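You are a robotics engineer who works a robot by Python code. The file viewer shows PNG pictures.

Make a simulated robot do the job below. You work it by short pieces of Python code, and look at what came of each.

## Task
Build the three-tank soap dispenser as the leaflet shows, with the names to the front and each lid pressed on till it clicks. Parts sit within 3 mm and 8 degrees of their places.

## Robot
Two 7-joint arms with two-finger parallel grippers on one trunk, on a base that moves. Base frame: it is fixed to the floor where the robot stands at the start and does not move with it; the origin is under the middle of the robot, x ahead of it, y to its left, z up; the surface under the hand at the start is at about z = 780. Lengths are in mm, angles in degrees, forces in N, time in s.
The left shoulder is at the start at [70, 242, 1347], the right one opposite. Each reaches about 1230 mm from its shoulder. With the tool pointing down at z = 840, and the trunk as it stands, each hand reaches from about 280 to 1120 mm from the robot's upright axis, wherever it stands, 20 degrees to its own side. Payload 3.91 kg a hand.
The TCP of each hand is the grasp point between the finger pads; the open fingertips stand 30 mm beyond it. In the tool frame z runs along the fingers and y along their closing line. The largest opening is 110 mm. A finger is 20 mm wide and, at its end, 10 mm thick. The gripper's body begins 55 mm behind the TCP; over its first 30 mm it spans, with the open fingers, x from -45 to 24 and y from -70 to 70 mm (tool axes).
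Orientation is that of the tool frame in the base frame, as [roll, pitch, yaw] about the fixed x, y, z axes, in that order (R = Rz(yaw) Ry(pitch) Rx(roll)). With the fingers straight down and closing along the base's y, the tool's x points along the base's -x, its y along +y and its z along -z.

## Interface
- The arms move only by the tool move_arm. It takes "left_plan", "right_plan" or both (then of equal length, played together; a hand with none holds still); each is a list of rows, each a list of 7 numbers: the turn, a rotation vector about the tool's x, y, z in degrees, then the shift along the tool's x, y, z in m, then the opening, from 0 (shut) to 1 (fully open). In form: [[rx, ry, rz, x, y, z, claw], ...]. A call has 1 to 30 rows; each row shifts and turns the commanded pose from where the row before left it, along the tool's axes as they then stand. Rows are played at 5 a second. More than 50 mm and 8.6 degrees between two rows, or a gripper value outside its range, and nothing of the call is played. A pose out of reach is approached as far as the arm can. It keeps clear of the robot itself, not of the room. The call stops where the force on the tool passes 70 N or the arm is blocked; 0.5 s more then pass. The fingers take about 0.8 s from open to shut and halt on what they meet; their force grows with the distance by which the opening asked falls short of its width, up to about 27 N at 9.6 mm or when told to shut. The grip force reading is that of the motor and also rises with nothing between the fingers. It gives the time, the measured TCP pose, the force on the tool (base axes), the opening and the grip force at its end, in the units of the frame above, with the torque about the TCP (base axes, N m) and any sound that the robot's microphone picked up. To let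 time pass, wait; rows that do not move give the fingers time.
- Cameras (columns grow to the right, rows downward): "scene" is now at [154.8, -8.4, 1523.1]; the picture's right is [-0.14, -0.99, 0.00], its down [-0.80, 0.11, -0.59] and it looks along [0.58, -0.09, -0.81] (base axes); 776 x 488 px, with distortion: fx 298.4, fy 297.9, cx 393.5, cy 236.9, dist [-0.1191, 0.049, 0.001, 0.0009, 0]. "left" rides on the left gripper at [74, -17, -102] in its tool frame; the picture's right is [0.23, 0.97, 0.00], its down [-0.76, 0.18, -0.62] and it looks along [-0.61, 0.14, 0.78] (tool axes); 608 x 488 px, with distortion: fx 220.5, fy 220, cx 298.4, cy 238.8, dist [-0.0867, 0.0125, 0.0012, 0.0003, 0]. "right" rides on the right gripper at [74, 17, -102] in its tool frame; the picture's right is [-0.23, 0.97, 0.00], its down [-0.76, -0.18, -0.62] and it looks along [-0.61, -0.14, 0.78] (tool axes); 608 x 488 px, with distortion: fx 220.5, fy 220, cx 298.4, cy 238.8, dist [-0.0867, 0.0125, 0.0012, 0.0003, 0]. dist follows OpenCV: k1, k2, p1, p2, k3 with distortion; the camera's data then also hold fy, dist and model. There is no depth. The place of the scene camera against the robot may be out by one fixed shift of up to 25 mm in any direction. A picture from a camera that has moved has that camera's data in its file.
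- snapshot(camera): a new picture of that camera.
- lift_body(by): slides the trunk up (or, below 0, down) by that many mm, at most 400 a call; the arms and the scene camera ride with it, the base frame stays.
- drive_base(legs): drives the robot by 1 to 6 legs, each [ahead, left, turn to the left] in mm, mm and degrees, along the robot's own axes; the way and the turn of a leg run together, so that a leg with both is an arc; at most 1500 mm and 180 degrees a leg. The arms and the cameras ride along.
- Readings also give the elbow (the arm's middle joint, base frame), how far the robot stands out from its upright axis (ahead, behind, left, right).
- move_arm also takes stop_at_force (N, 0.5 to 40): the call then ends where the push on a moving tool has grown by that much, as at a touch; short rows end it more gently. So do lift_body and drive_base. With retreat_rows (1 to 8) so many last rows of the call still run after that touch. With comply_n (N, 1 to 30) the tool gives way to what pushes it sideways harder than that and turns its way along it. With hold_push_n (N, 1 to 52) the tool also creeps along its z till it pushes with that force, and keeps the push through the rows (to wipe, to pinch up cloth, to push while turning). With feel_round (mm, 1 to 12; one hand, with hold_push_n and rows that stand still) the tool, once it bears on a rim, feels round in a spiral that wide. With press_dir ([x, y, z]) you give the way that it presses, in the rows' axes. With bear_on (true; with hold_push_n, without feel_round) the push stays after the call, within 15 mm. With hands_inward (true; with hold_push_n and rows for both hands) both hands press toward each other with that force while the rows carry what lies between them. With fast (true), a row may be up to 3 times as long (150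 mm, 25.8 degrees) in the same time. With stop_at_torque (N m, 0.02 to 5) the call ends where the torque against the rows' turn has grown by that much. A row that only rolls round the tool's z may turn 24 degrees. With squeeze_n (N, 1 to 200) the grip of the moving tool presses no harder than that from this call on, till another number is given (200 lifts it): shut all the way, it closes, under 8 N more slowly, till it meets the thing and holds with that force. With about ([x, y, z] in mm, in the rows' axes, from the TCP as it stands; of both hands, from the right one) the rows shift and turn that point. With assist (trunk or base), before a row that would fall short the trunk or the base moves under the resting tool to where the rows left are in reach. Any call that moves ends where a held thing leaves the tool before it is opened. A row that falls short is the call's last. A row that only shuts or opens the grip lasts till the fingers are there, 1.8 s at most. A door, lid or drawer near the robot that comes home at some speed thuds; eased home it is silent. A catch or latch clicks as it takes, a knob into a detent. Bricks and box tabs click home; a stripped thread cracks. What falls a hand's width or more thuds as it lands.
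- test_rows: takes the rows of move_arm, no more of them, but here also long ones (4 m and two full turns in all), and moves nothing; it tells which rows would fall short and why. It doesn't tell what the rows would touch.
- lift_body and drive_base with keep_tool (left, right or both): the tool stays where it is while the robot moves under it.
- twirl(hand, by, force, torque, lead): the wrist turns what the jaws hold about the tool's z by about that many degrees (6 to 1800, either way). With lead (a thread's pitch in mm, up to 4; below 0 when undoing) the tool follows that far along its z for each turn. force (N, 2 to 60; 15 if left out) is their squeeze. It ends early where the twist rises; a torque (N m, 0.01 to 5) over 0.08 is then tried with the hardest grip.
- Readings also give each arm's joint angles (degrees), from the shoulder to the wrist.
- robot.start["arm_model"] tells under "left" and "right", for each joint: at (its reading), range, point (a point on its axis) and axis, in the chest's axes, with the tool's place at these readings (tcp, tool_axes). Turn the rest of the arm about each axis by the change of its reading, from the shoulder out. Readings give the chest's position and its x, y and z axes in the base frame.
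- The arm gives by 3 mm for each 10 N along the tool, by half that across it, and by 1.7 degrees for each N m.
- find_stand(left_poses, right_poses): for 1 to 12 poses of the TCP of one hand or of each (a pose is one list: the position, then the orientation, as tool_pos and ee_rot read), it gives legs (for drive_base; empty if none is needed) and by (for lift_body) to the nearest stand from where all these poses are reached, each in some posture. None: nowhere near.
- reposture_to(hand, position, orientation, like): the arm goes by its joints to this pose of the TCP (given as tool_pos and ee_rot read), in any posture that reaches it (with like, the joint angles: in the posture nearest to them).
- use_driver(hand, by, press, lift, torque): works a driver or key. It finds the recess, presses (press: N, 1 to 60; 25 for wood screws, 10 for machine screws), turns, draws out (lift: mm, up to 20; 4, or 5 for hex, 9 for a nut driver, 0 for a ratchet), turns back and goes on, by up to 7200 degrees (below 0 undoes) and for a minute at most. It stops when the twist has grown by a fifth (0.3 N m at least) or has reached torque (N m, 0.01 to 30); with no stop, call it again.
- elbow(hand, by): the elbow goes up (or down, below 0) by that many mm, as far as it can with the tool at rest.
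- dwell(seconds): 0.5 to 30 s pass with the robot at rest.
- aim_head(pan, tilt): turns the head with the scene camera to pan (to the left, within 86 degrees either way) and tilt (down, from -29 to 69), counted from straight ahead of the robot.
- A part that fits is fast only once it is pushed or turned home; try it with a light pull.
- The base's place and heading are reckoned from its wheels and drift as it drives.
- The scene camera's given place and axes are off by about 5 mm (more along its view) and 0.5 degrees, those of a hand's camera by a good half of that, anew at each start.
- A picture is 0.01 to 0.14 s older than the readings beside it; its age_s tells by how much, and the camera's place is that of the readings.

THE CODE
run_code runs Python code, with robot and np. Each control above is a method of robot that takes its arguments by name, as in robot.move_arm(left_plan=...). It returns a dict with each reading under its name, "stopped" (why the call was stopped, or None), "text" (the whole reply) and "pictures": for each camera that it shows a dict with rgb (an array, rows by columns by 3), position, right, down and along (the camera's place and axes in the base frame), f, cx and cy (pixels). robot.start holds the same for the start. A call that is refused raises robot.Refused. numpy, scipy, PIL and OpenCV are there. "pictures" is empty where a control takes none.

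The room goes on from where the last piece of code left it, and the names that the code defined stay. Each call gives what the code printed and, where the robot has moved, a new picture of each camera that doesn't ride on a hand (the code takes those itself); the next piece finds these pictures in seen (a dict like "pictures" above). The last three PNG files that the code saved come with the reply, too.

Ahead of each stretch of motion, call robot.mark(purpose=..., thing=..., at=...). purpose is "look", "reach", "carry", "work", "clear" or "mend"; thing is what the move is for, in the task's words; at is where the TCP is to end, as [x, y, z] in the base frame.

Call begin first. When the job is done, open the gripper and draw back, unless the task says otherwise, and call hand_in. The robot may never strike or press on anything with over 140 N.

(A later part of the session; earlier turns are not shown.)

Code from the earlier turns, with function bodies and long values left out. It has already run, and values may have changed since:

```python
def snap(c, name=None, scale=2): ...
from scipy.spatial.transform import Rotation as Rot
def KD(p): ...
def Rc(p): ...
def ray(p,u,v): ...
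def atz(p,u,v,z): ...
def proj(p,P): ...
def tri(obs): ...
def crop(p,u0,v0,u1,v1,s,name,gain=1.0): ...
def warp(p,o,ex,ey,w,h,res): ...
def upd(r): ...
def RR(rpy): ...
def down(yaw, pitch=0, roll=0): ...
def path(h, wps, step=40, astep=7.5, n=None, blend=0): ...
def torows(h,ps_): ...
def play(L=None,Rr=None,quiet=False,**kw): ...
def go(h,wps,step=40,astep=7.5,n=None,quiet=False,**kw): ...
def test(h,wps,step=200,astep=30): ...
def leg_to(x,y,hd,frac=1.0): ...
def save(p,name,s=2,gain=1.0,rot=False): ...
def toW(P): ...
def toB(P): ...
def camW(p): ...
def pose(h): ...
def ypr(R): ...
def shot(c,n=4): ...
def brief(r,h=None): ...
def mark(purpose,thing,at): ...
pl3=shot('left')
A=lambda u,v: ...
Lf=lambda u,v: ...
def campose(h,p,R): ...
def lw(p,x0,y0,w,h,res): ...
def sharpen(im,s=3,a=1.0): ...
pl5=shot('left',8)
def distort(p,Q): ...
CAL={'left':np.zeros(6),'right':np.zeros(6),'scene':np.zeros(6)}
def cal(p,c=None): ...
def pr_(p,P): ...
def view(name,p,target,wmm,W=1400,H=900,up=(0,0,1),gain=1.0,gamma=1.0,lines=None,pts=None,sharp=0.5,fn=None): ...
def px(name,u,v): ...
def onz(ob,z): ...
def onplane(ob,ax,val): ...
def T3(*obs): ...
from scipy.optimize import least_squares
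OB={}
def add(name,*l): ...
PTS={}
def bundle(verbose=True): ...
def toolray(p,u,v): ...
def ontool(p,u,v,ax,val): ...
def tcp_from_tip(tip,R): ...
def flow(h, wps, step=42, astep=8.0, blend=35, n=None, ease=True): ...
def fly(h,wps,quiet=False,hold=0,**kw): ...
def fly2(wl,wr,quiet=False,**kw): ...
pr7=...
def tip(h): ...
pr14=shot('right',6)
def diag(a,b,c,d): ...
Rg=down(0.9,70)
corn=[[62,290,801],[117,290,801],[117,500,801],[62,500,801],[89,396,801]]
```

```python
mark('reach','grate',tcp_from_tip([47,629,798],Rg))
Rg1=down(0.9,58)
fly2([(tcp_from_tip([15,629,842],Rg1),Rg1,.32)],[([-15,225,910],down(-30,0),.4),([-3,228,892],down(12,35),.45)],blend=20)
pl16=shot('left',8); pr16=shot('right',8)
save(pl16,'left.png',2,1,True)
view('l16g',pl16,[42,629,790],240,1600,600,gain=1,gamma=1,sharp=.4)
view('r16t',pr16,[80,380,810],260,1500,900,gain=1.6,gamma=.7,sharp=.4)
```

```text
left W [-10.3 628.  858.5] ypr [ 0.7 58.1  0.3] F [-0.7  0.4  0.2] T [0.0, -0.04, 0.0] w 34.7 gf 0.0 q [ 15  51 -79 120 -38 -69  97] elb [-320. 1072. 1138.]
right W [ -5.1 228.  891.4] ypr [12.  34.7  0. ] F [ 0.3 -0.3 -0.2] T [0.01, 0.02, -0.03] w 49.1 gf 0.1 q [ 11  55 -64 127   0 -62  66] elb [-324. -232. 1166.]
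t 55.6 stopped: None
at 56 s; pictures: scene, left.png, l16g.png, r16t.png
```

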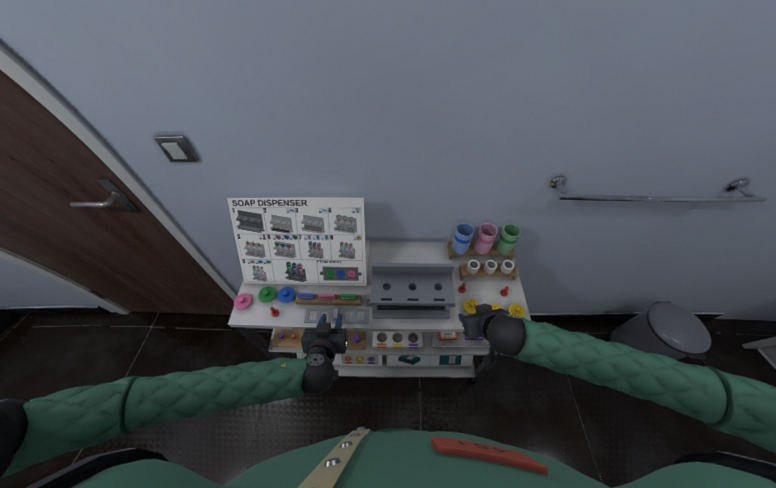

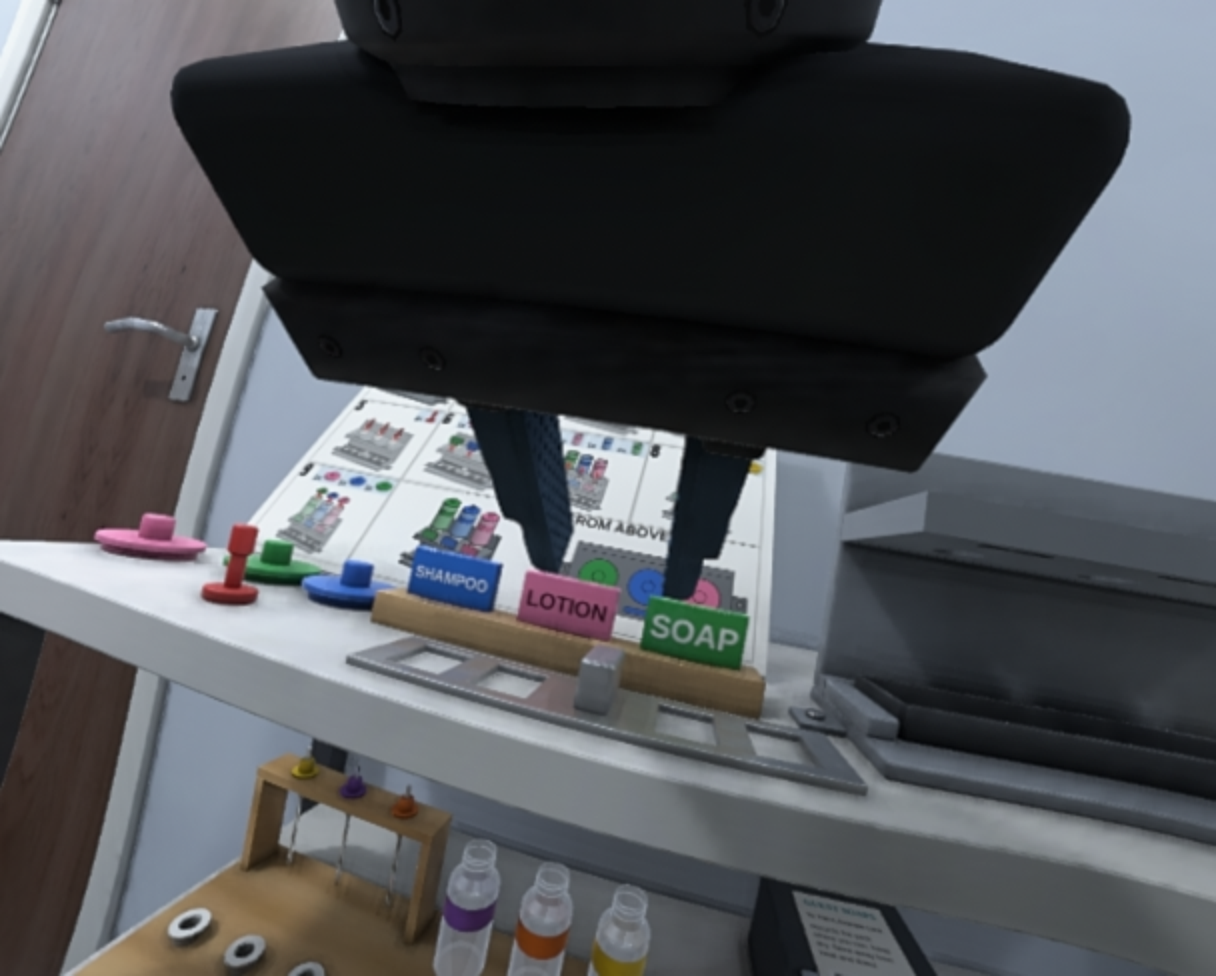

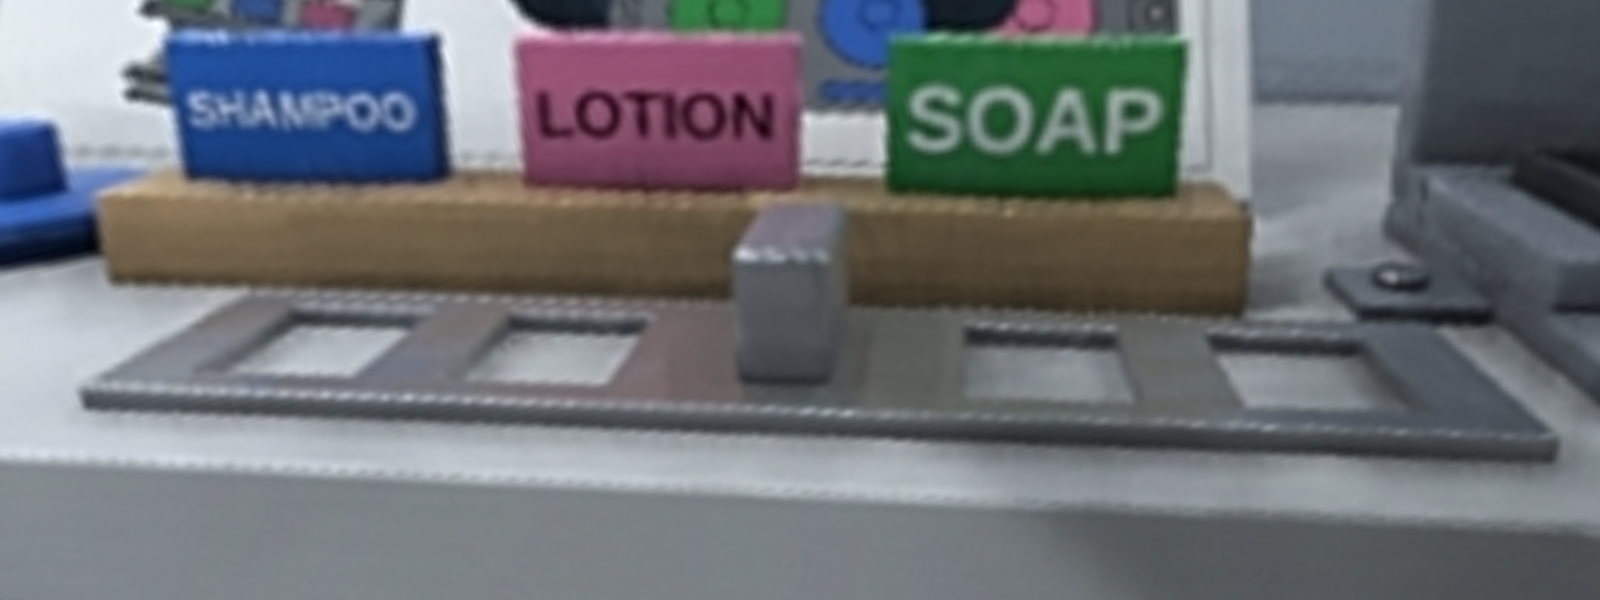

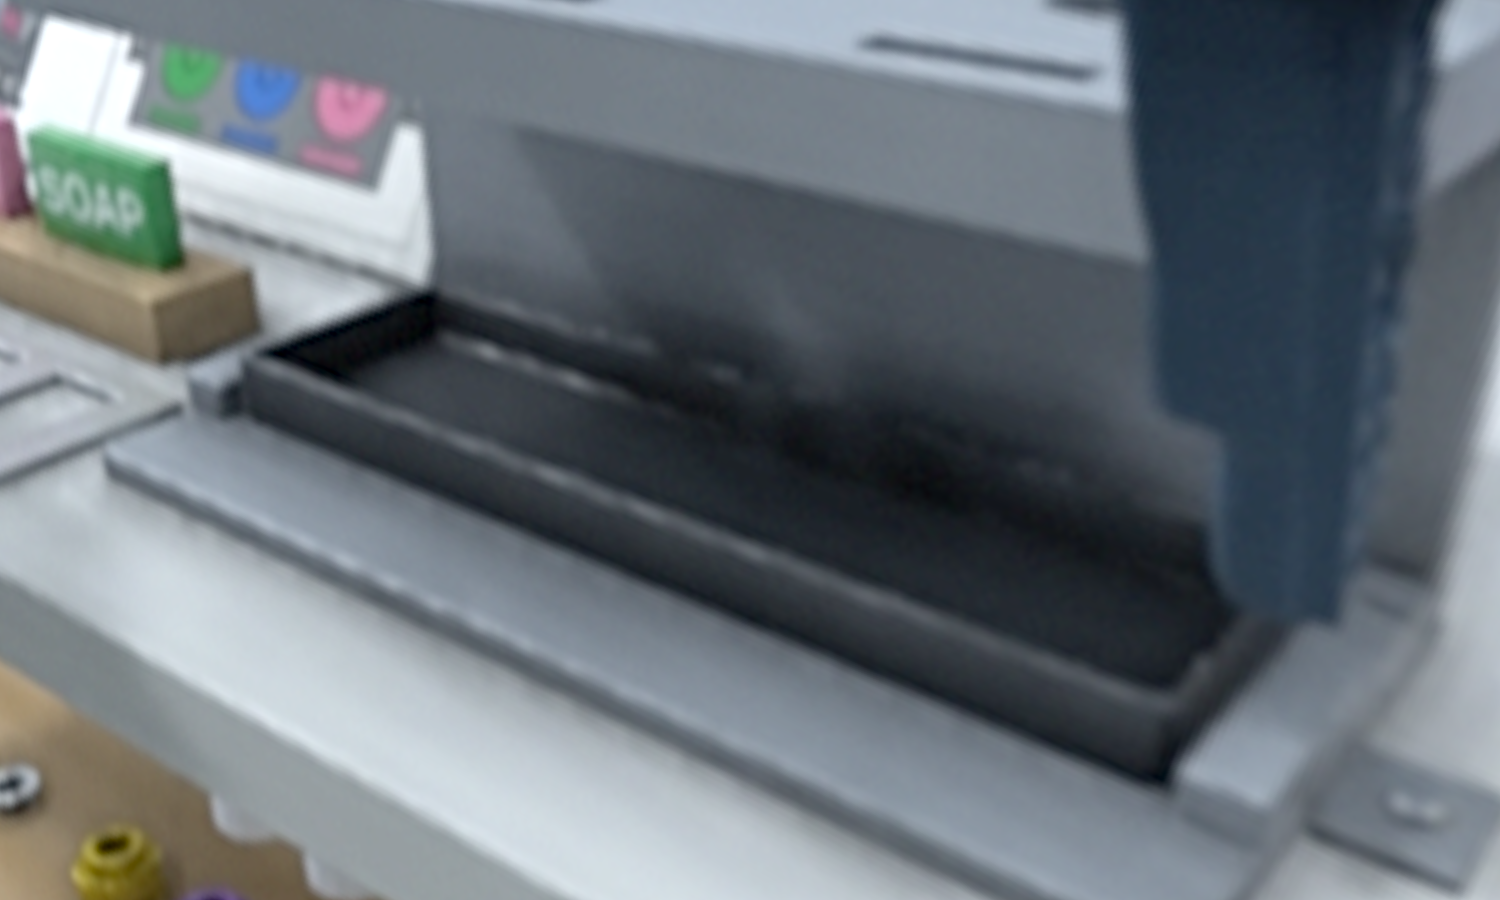

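```python
add('grFR',('l16g',1558,440)); add('grFL',('l16g',80,390))
add('grBR',('l16g',1428,324),('l5g',1302,500),('r16t',183,405),('l3f',702,497)); add('grBL',('l16g',240,297),('l5g',328,443),('l3f',20,426))
add('hdlFL',('l16g',733,256)); add('hdlFR',('l16g',833,258)); add('hdlBL',('l16g',765,204)); add('hdlBR',('l16g',846,205))
add('screwL',('l16g',1400,274)); add('screwR',('r16t',1413,800)); add('plateFL',('r16t',105,450))
add('nB_FL',('l16g',166,38),('l5g',193,193)); add('nB_FR',('l16g',428,40),('l5g',450,207))
add('nP_FL',('l16g',514,41),('l5g',529,216)); add('nP_FR',('l16g',797,43),('l5g',791,227))
add('nG_FL',('l16g',888,43),('l5g',873,236),('r16t',28,133)); add('nG_FR',('l16g',1190,45),('l5g',1145,251),('r16t',155,163))
add('tFL',('l15t',395,752),('r16t',243,358)); add('tFR',('l15t',1330,175),('r16t',1165,712)); add('tBL',('l15t',150,570),('r16t',432,286))
import inspect
PN=np.array([.7,.7,.7,.15,.15,.15])
def bundle(verbose=True):
    names=[n for n in OB if len(OB[n])>=2]
    shots={}
    for n in names:
        for p,u,v in OB[n]: shots.setdefault(id(p),p)
    sid={k:i for i,k in enumerate(shots)}; cams=['left','right','scene']
    X0=np.array([PTS[n] if n in PTS else T3(*OB[n])[0] for n in names])
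    x0=np.concatenate([np.concatenate([CAL[c] for c in cams]),np.zeros(6*len(sid)),X0.ravel()])
    R0={k:Rc(p) for k,p in shots.items()}
    oi=np.array([(i,sid[id(p)]) for i,n in enumerate(names) for p,u,v in OB[n]]); uv=np.array([(u,v) for n in names for p,u,v in OB[n]])
    keys=list(shots)
    def res(x,detail=False):
        C={c:x[6*i:6*i+6] for i,c in enumerate(cams)}; D=x[18:18+6*len(sid)].reshape(-1,6); X=x[18+6*len(sid):].reshape(-1,3)
        E=np.zeros_like(uv)
        cc=np.array([C[shots[k]['name']] for k in keys])+D; RM=Rot.from_rotvec(cc[:,3:],degrees=True).as_matrix()
        for j,k in enumerate(keys):
            p=shots[k]; m=oi[:,1]==j
            a,b=distort(p,(X[oi[m,0]]-p['position']-R0[k]@cc[j,:3])@(R0[k]@RM[j])); E[m]=np.stack([a,b],-1)-uv[m]
        if detail: return E,C,D,X
        r=[E.ravel()/.4]
        for c in cams: r.append(C[c]/(np.array([2.5,2.5,3,.3,.3,.3]) if c!='scene' else np.array([15,15,15,.5,.5,.5])))
        r.append((D/PN).ravel())
        return np.concatenate(r)
    s=least_squares(res,x0,loss='soft_l1',f_scale=2)
    E,C,D,X=res(s.x,True)
    for c in cams: CAL[c]=C[c].copy(); print(c,np.round(C[c],2).tolist())
    for k in keys: shots[k]['delta']=D[sid[k]].copy()
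    for i,(n,P) in enumerate(zip(names,X)):
        PTS[n]=P
        if verbose is True or (verbose and n in verbose.split()): print(n,P,np.round(np.hypot(*E[oi[:,0]==i].T),1))
    return s
def cal(p,c=None):
    c=CAL[p['name']]+p.get('delta',0) if c is None else c
    R0=Rc(p); R=R0@Rot.from_rotvec(c[3:6],degrees=True).as_matrix()
    q=dict(p); q['position']=np.array(p['position'])+R0@c[:3]; q['right'],q['down'],q['along']=R.T
    return q
s=bundle()
for nm in 'pl3 pl5 pl15 pl16 pr3 pr5 pr6 pr10 pr13 pr14 pr15 pr16'.split(): print(nm,np.round(globals()[nm]['delta'],2).tolist())
view('l16l',pl16,[85,840,795],220,1500,600,sharp=.4)
view('l5l',pl5,[85,840,795],220,1500,700,sharp=.4)
view('l3l',pl3,[85,840,795],260,1500,900,up=(1,0,0),sharp=.4)
```

```text
left [-0.72, -0.11, -5.61, 0.07, 0.19, -0.15]
right [2.87, 1.8, 1.22, -0.16, -0.04, -0.24]
scene [-11.74, 3.42, 10.68, 0.06, -0.06, 0.15]
hL [ 88.8 471.1 891. ] [0.2 0.3 0.  0.1 0.3]
hM [ 88.7 396.3 891.2] [0.2 0.1 0.2 0.2 0. ]
hR [ 88.3 321.6 891.3] [0.1 0.1 0.1 0.2 0.2]
sL [ 47.7 471.4 891.2] [0.1 0.2 0.3 0.2 0.1 0.2]
sM [ 47.5 396.6 891.3] [0.2 0.3 0.4 0.2 0.  0.4]
sR [ 47.7 321.7 891.4] [0.1 0.1 0.2 0.1 0.1 0.1 0.1]
deckFL [ 36.9 515.6 891.2] [0.3 0.7 0.7 0.4 0.3 0.2]
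deckBR [129.  277.4 890.9] [0.5 0.8 0.3]
wallTRB [139.  277.7 939.3] [0.4 0.7 0.4]
plateFR [ 36.7 277.4 786.1] [0.3 0.4 0.2 0.5 0.4 0.1]
plateFL [ 37.7 515.7 784.9] [0.4 0.2 0.1 0.2 0.5]
screwR [ 88.1 264.4 784.1] [0.3 0.1 0.3]
screwL [ 89.  527.6 784.9] [0.3 0.4 0.1]
grFR [ 21.1 529.5 782.5] [0.8 0.2 0.1 0.6 0.4]
grFL [ 18.  728.4 782.2] [0.2 0.3 0.1]
hdlFL [ 26.9 635.6 802.2] [0.4 0.6 0.3 0.6]
hdlFR [ 27.8 622.5 802. ] [0.6 0.6 0.4 0.1]
hdlBL [ 56.7 636.  802.6] [0.3 0.3 0.4 0.4]
hdlBR [ 57.4 623.3 802.4] [0.3 0.4 0.  0.4]
trayBR [244.4 316.2 793.3] [0.2 0.2 0.3 0.2]
trayBL [241.8 523.7 792.2] [0.4 0.2 0.5 0.1]
railLFi [ 59.8 503.  795.7] [0.1 0.1 0.1]
railRFo [ 58.7 277.6 796.6] [0. 0.]
v1 [200.3 189.1 840.1] [0.4 0.3 0.1]
v2 [196.5 132.5 845.2] [0.1 0.1 0.3]
v3 [197.1  73.1 842.7] [0.1 0.1 0.3]
p1 [138.9 226.7 814.6] [0.8 1.  0.8]
p1b [138.2 225.7 784.6] [0.2 0.1 0.2]
p2 [124.3  87.2 817.5] [0. 0.]
p2b [126.2  85.8 781. ] [0. 0.]
k1 [ 72.1 207.8 813.3] [0.1 0.1]
k2 [ 52.5 134.4 815.5] [0.1 0.1]
k3 [ 53.6  63.7 810.3] [0.2 0.3]
tB [287.2 219.5 912.9] [0.  0.1]
tP [284.7 143.8 917.8] [0. 0.]
tG [286.5  63.5 913.3] [0. 0.]
trayFR [190.9 316.1 793.3] [0.2 0.2]
footBL [138.1 514.6 779.7] [0.  0.1]
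deckFR [ 36.6 276.9 891.4] [0.1 0.  0.1 0.4]
grBR [ 66.5 529.6 782.7] [0.7 0.7 1.  0.9]
grBL [ 64.8 729.7 781.5] [0.5 0.5 0.3]
nB_FL [ 92.9 755.2 823.3] [0.3 0.3]
nB_FR [ 92.7 703.1 823.5] [0.2 0.2]
nP_FL [ 91.3 686.5 823.6] [0.1 0.1]
nP_FR [ 92.5 634.8 823.6] [0. 0.]
nG_FL [ 90.7 618.6 823.9] [0.2 0.2 0.2]
nG_FR [ 91.7 566.4 824.1] [0.1 0.5 0.6]
tFL [ 63.2 499.9 801.7] [0.1 0.1]
tFR [ 62.1 293.6 801.7] [0.2 0.1]
tBL [115.4 499.6 801.9] [0.2 0.2]
pl3 [-0.1, 0.36, 0.21, -0.12, 0.05, 0.03]
pl5 [0.59, -0.24, -0.77, 0.19, 0.03, -0.08]
pl15 [-0.42, -0.14, -0.03, -0.03, 0.02, 0.03]
pl16 [-0.11, 0.02, 0.27, 0.0, -0.05, -0.02]
pr3 [-0.06, 0.41, -0.31, 0.04, 0.07, 0.1]
pr5 [0.29, -0.31, 0.38, -0.07, -0.1, -0.04]
pr6 [-0.14, 0.23, 0.16, -0.05, -0.1, -0.04]
pr10 [-0.4, 0.21, -0.01, -0.03, -0.05, 0.01]
pr13 [0.65, -0.45, 1.03, 0.05, 0.11, -0.03]
pr14 [-0.16, -0.47, -0.77, 0.05, -0.03, 0.0]
pr15 [0.44, 0.37, 0.04, -0.04, 0.04, 0.05]
pr16 [-0.37, 0.12, -0.36, 0.01, 0.05, -0.1]
at 56 s; pictures: l16l.png, l5l.png, l3l.png
```

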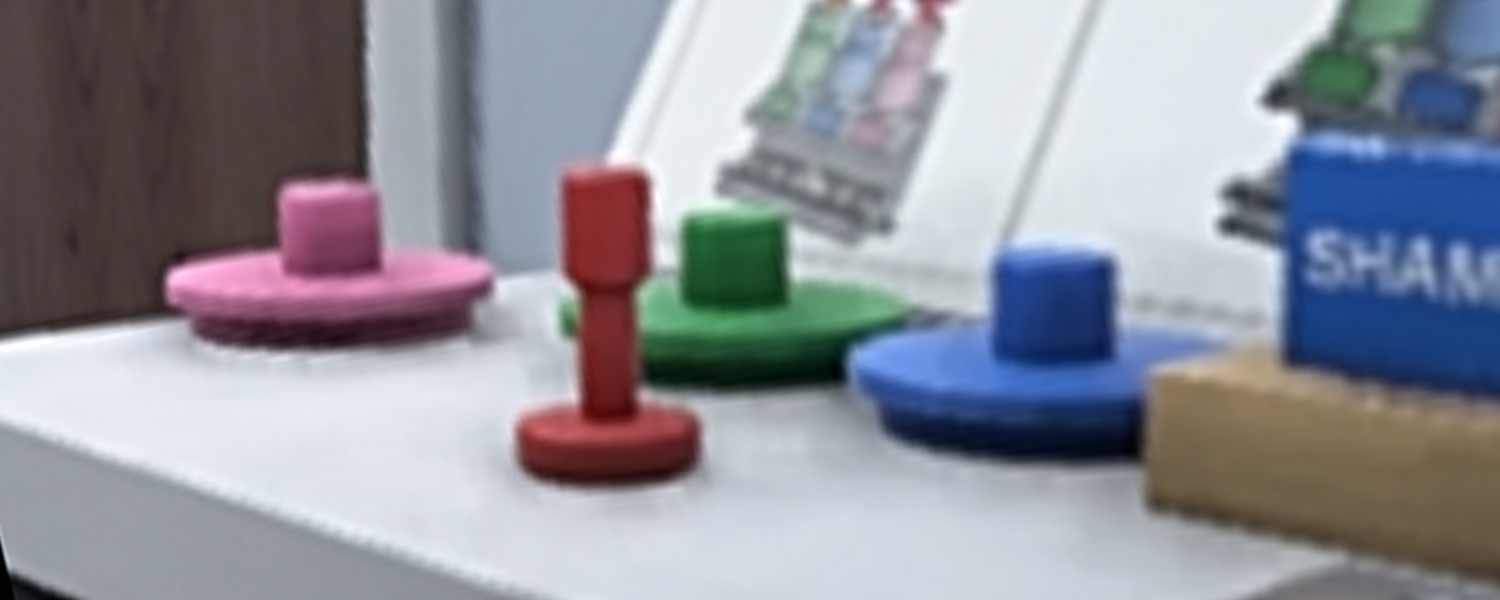

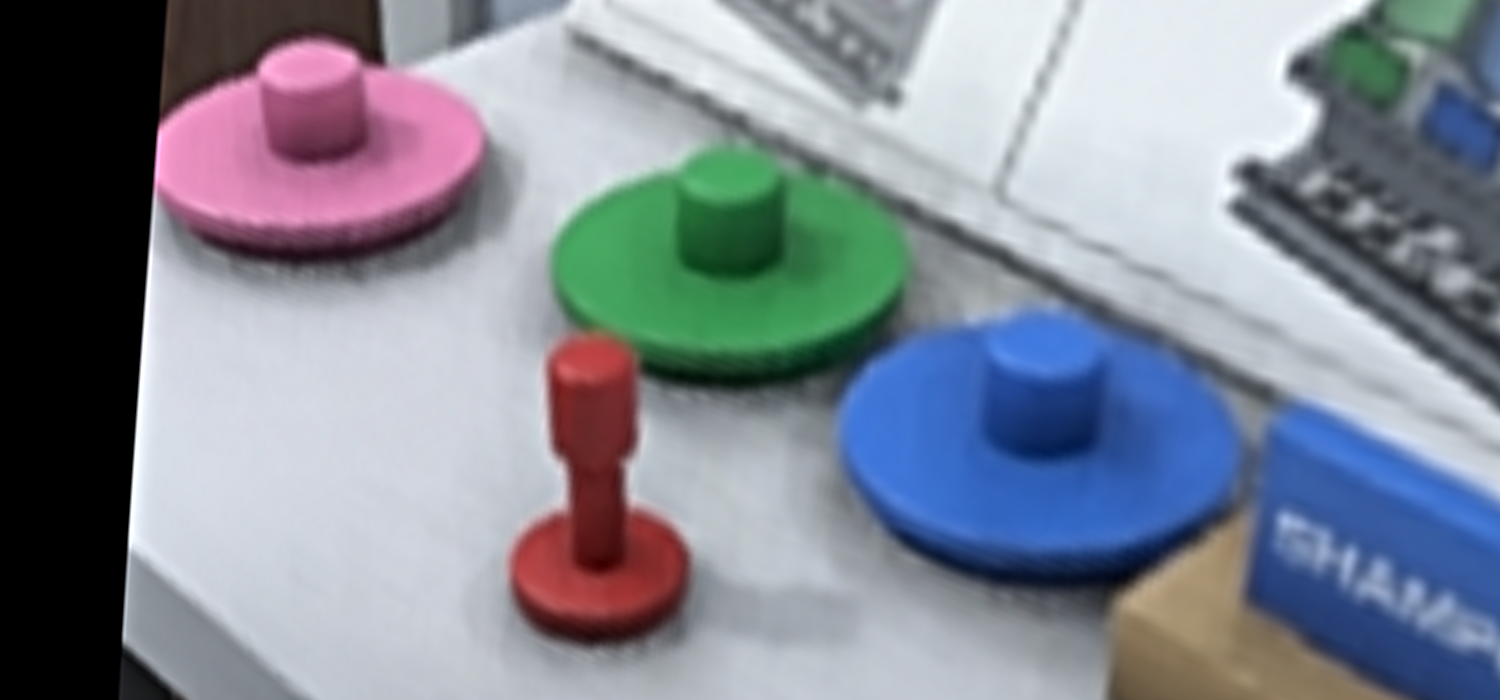

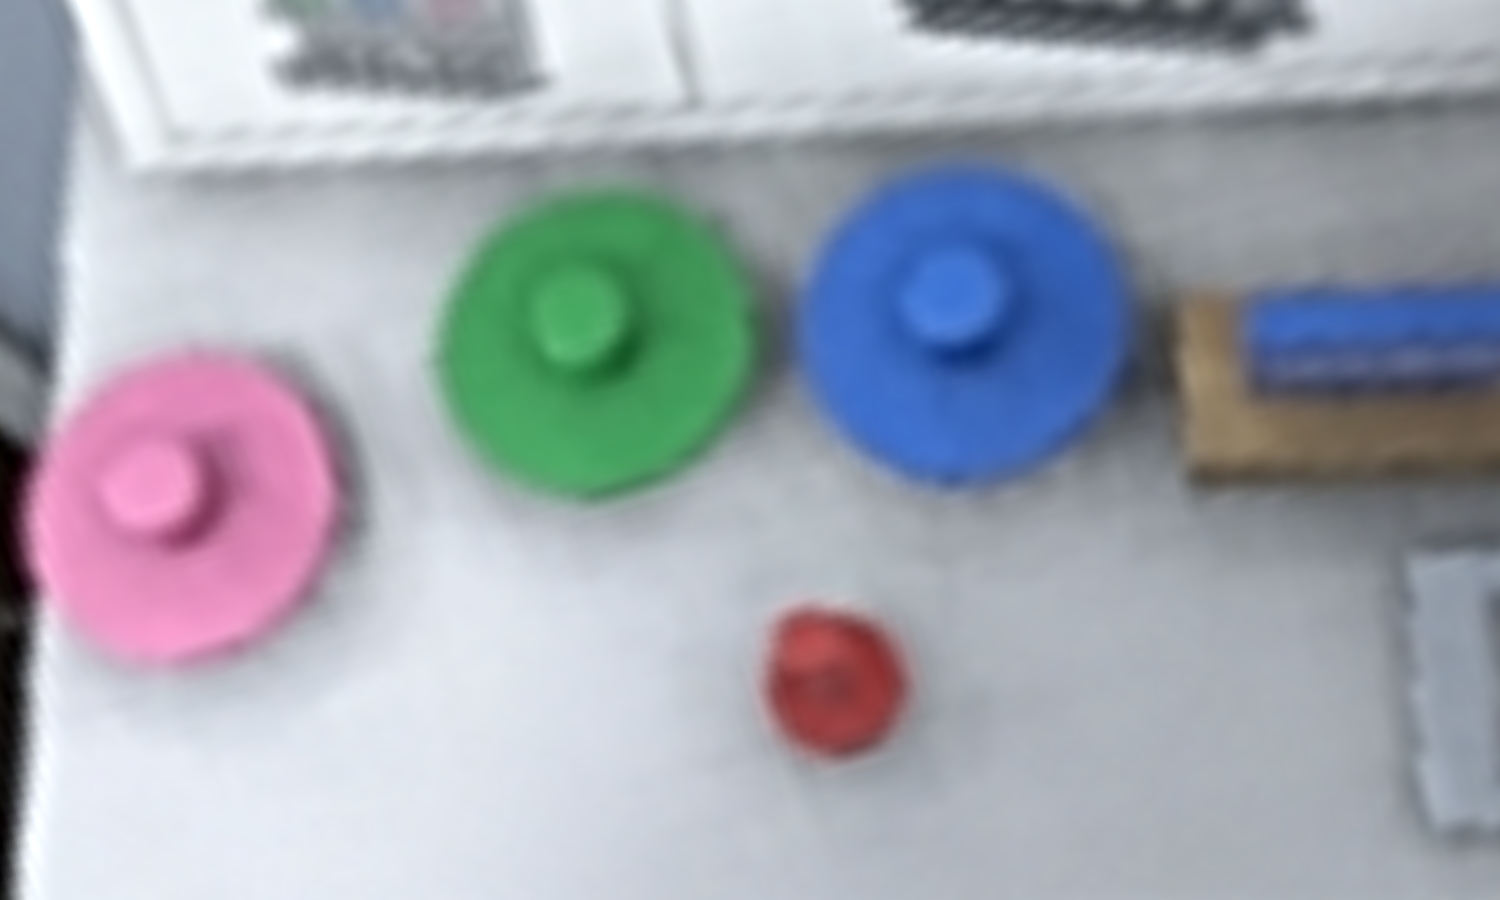

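```python
add('lP',('l16l',328,186),('l5l',311,66),('l3l',152,486))
add('lG',('l16l',734,215),('l5l',730,174),('l3l',578,314))
add('lB',('l16l',1054,253),('l5l',1047,341),('l3l',954,294))
add('p3',('l16l',606,172),('l5l',592,356),('l3l',806,640))
add('p3b',('l16l',608,422),('l5l',600,561),('l3l',836,684))
s=bundle('lP lG lB p3 p3b hdlFL hdlFR hdlBL hdlBR')
Rg=down(0.8,70)
fly('left',[(tcp_from_tip([36,629.4,812],Rg),Rg,.3),(tcp_from_tip([47.5,629.4,799],Rg),Rg,.28,10)],blend=10); print(tip('left'))
pl17=shot('left',6); save(pl17,'left.png',2,1,True)
```

```text
left [-0.79, 0.08, -5.61, 0.05, 0.2, -0.09]
right [2.78, 1.78, 1.23, -0.15, -0.03, -0.2]
scene [-11.8, 3.35, 10.67, 0.06, -0.05, 0.19]
hdlFL [ 27.1 635.7 802.5] [0.4 0.6 0.4 0.6]
hdlFR [ 28.  622.6 802.3] [0.6 0.6 0.4 0.2]
hdlBL [ 56.9 636.1 802.9] [0.2 0.3 0.4 0.3]
hdlBR [ 57.5 623.4 802.7] [0.3 0.5 0.  0.4]
lP [ 81.3 944.7 804.1] [0.1 0.1 0.2]
lG [108.9 869.3 803.5] [0.2 0.2 0.1]
lB [108.7 803.4 804. ] [0.1 0.1 0. ]
p3 [ 46.  827.4 818.5] [0.2 0.2 0.1]
p3b [ 45.4 826.8 785.6] [0.2 0.2 0.1]
left W [ 17.7 628.7 808.5] ypr [ 0.7 69.8  0.3] F [ 0.8 -0.3  0. ] T [0.01, -0.01, -0.01] w 31.9 gf 0.1 q [ 14  46 -79 109 -54 -67 108] elb [-317. 1043. 1106.]
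t 57.4 stopped: None
[ 45.8 629.2 798.1]
at 57 s; pictures: scene, left.png
```

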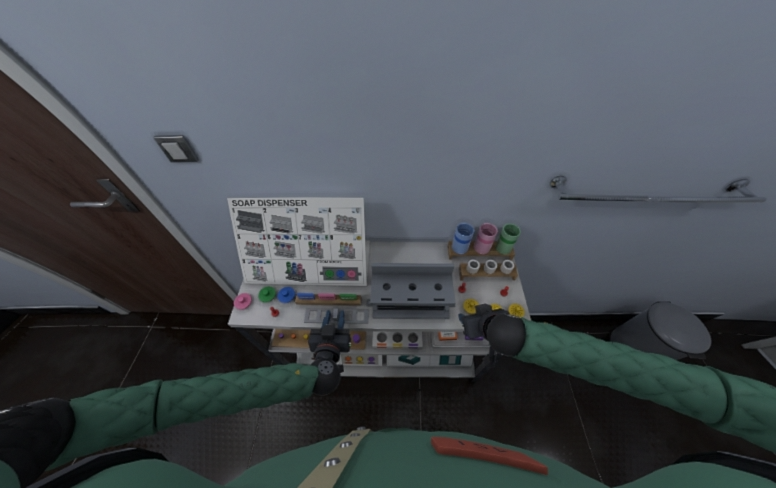

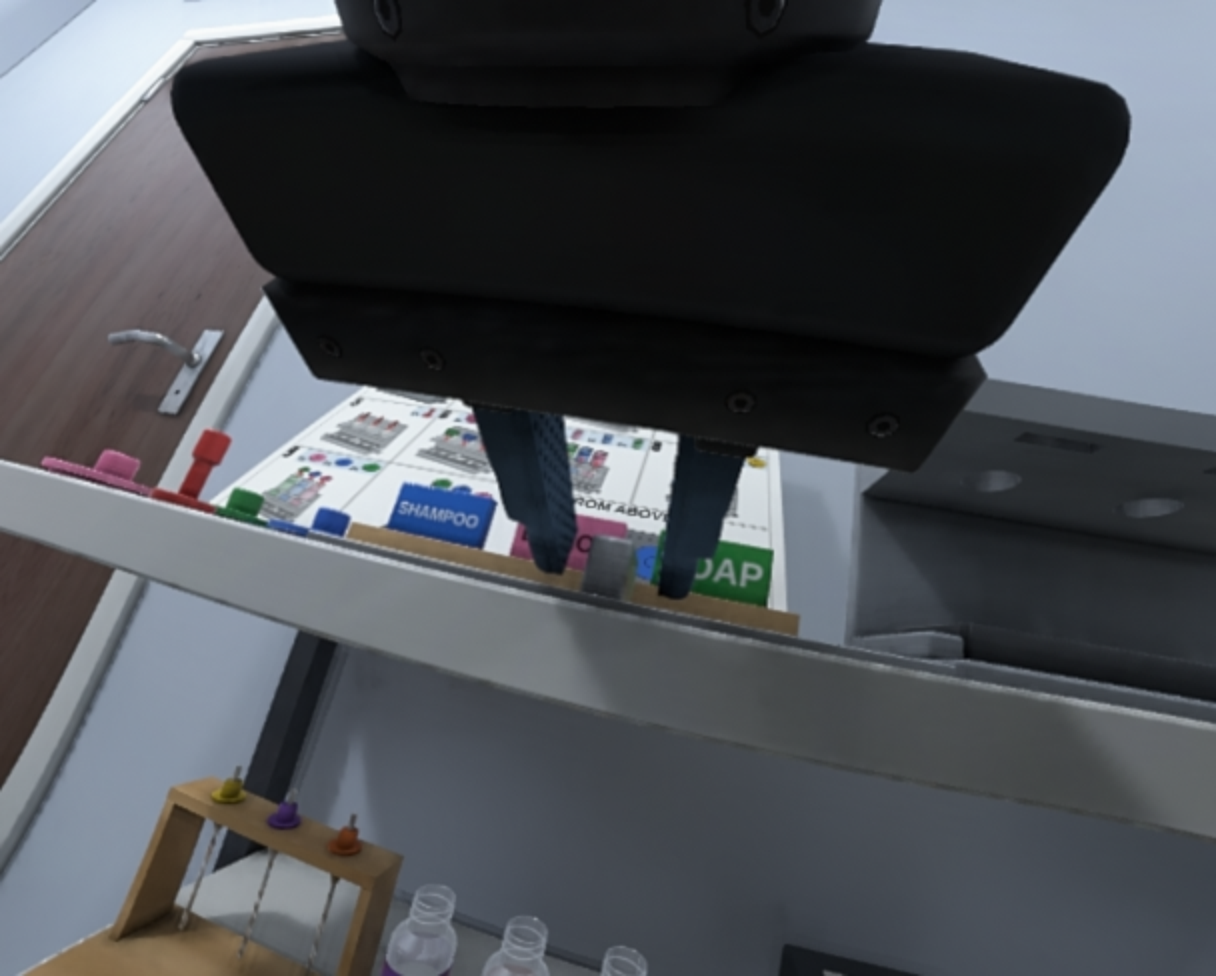

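```python
go('left',[(tcp_from_tip([48.5,629.3,796.8],Rg),Rg,.2)],n=1,quiet=True)
go('left',[(None,None,0)],n=1); tg=tip('left'); Rgg=pose('left')[1]; print(tg)
mark('carry','grate',tcp_from_tip([95.5,396.5,806.3],down(0,70)))
Rg0=Rot.from_euler('z',-.8,degrees=True)*Rgg
off=tg-np.array([42.4,629.3,779.5]); print(off)
fly('left',[(tcp_from_tip(np.array([42.4,629.3,812])+off,Rgg),Rgg,0,16),(tcp_from_tip(np.array([50,396.5,812])+off,Rg0),Rg0,0,36),(tcp_from_tip(np.array([86,396.5,808])+off,Rg0),Rg0,0,14)],blend=16); print(tip('left'))
pl18=shot('left',6); pr18=shot('right',8); save(pl18,'left.png',2,1.2,True)
view('r18t',pr18,[80,380,810],260,1500,900,gain=1.6,gamma=.7,sharp=.4)
```

```text
left W [ 20.9 629.7 808.5] ypr [ 0.2 70.2  0.2] F [-0.2 -0.3  0.5] T [0.01, -0.06, -0.01] w 13.2 gf 27.1 q [ 14  46 -79 108 -55 -66 108] elb [-316. 1041. 1106.]
t 59.1 stopped: None
[ 49.1 629.9 798.3]
[ 6.7  0.6 18.8]
left W [ 64.5 396.2 837.8] ypr [ 0.3 70.2 -0.7] F [-0.5  0.2 -0.9] T [0.01, 0.03, 0.02] w 13.2 gf 27.1 q [ 18  25 -80 102 -50 -73  94] elb [-252.  870. 1014.]
t 62.1 stopped: None
[ 92.7 396.  827.6]
at 62 s; pictures: scene, left.png, r18t.png
```

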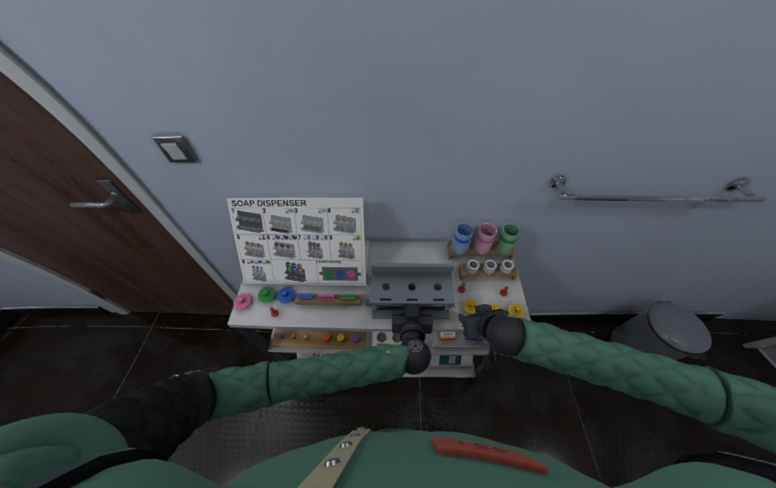

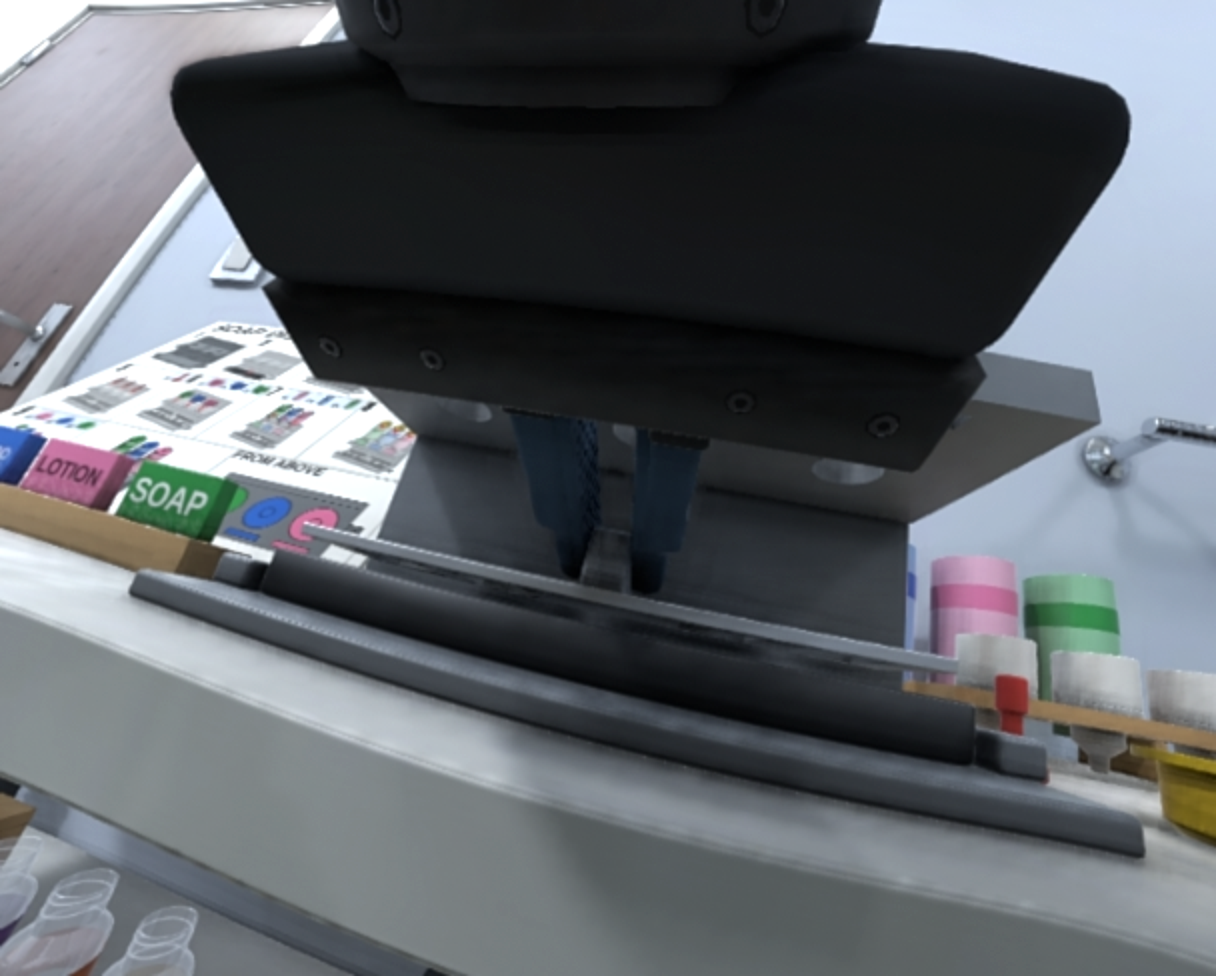

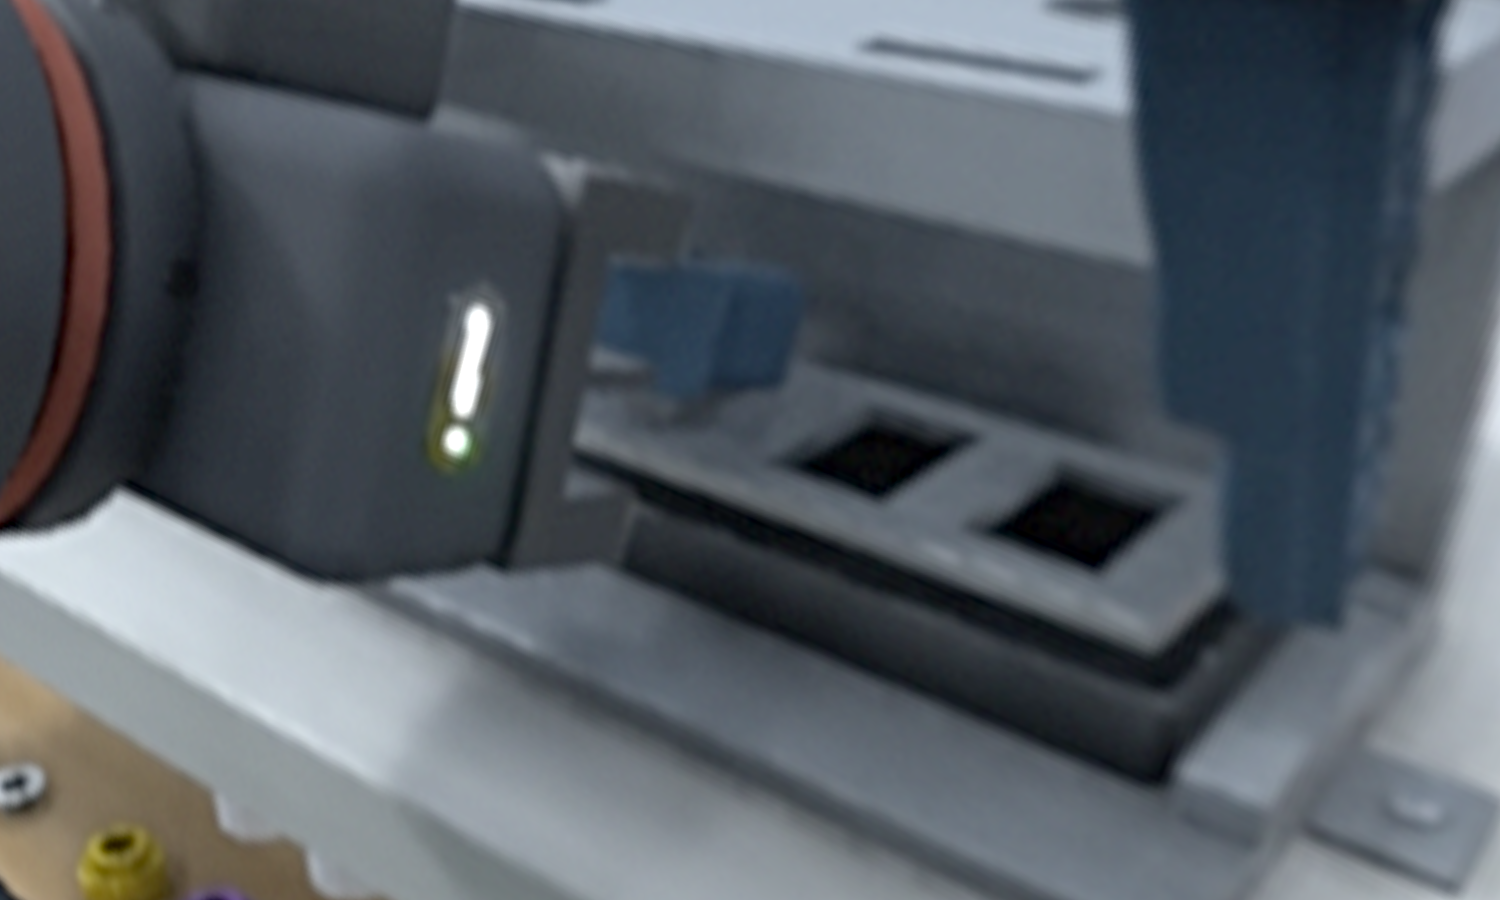

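```python
view('l18a',pl18,[62,495,803],60,900,600,gain=1.3,gamma=.8,sharp=.4)
view('l18b',pl18,[62,295,803],60,900,600,gain=1.3,gamma=.8,sharp=.4)
view('l18c',pl18,[200,130,815],220,1400,700,gain=1.1,gamma=.9,sharp=.4)
```

```text
at 62 s; pictures: l18a.png, l18b.png, l18c.png
```

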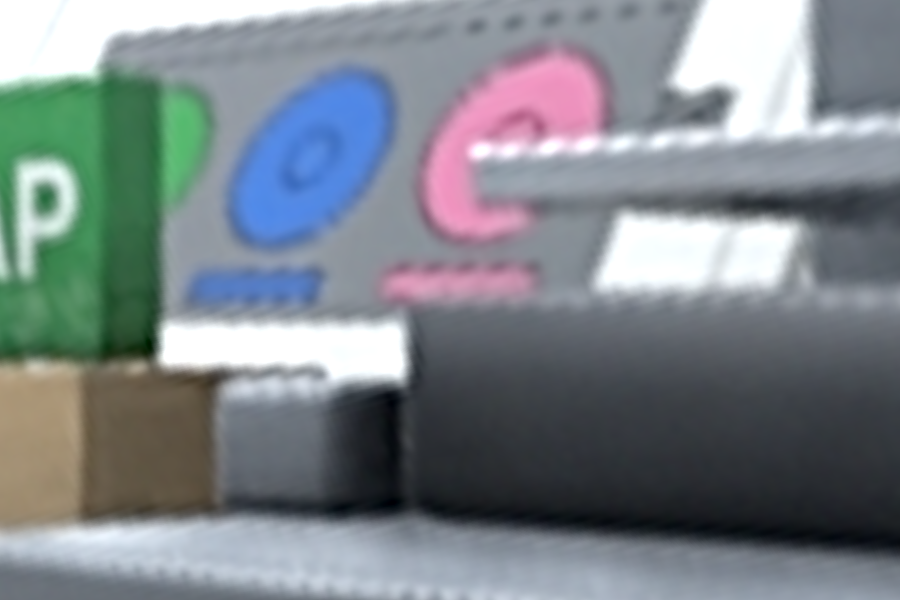

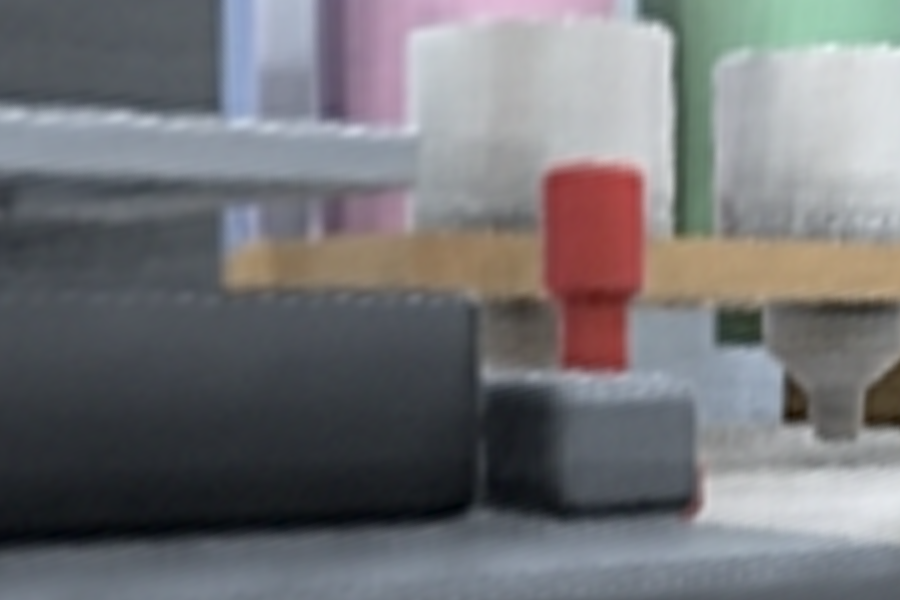

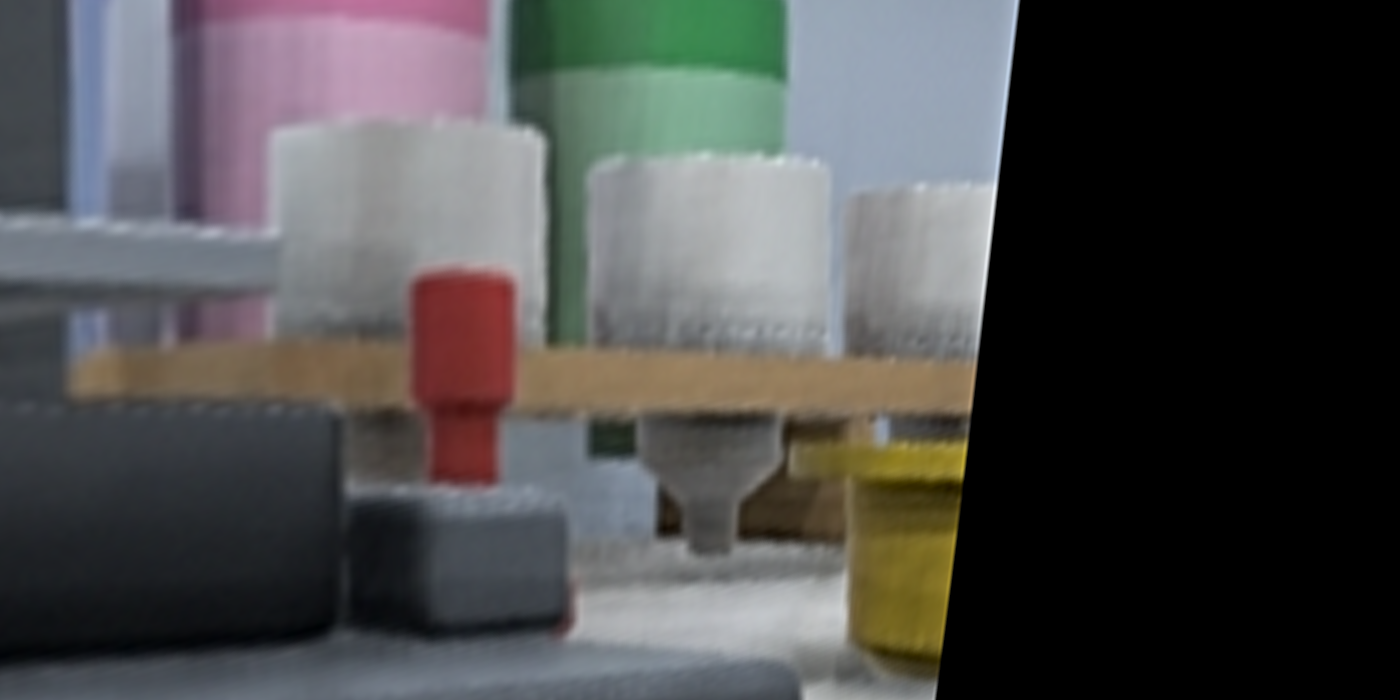

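```python
print('grate FL',onplane(px('l18a',472,152),0,63),'tray FL',onplane(px('l18a',410,312),0,62.5))
print('grate FR',onplane(px('l18b',416,128),0,63),'tray FR',onplane(px('l18b',478,298),0,62.5))
print('grate FR tri',T3(px('l18b',416,128),px('r18t',1150,630)),'tray FR tri',T3(px('l18b',478,298),px('r18t',1165,712)))
for a in [(1150,630),(590,425),(810,362),(1205,465)]: print(onz(px('r18t',*a),811.5))
print(onz(px('r18t',1165,712),801.3),onz(px('r18t',640,505),801.3))
# valve profile
for a in [(588,168),(830,165),(710,352),(710,412),(638,450),(783,450),(683,497),(738,497),(710,553)]: 
    ob=px('l18c',*a); q=cal(ob[0]); d=ray(q,ob[1],ob[2]); c=np.array([197,132.5,0])-q['position']; c[2]=0; t=(c@c)/(d@c); P=q['position']+t*d; print(a,'r',round(np.hypot(P[0]-197,P[1]-132.5),1),'z',round(P[2],1))
```

```text
grate FL [ 63.  493.9 812.9] tray FL [ 62.5 499.2 802.2]
grate FR [ 63.  297.1 814.4] tray FR [ 62.5 292.4 803.2]
grate FR tri (array([ 62.4, 297.3, 814.2]), [array([-0.4, -0.4]), array([0.2, 0.2])]) tray FR tri (array([ 61.2, 293.1, 803. ]), [array([-0.3, -0.3]), array([0.1, 0.2])])
[ 66.1 298.6 811.5]
[ 68.3 406.7 811.5]
[115.3 392.7 811.5]
[119.7 314.1 811.5]
[ 63.3 293.9 801.3] [ 65.2 392.7 801.3]
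(588, 168) r 17.7 z 843.2
(830, 165) r 20.0 z 843.7
(710, 352) r 1.3 z 814.5
(710, 412) r 1.3 z 805.2
(638, 450) r 9.9 z 799.3
(783, 450) r 12.6 z 799.3
(683, 497) r 2.9 z 792.0
(738, 497) r 5.6 z 792.0
(710, 553) r 1.3 z 783.4
at 62 s; pictures: none, as the robot has not moved
```

```python
p,R=pose('left')
r=go('left',[(p+[3.8,.3,-3],R,0,4),(p+[3.8,.3,-24],R,0,3)],stop_at_force=2.5); print(tip('left'))
pl19=shot('left',6); pr19=shot('right',8)
view('r19t',pr19,[80,380,810],260,1500,900,gain=1.6,gamma=.7,sharp=.4)
```

```text
left W [ 68.8 395.9 832.2] ypr [-0.2 70.3 -0.2] F [0.9 0.1 1.6] T [-0.04, -0.05, 0.04] w 13.2 gf 26.8 q [ 18  24 -80 101 -50 -73  94] elb [-253.  869. 1016.]
t 63.6 stopped: stopped in row 5 (left hand): the force on the tool changed by as much as was asked; the commanded pose now lies on the row's line, as far along as the tool got
  > stopped in row 5 (left hand): the force on the tool changed by as much as was asked; the commanded pose now lies on the row's line, as far along as the tool got
[ 97.  395.7 822.1]
at 64 s; pictures: scene, r19t.png
```

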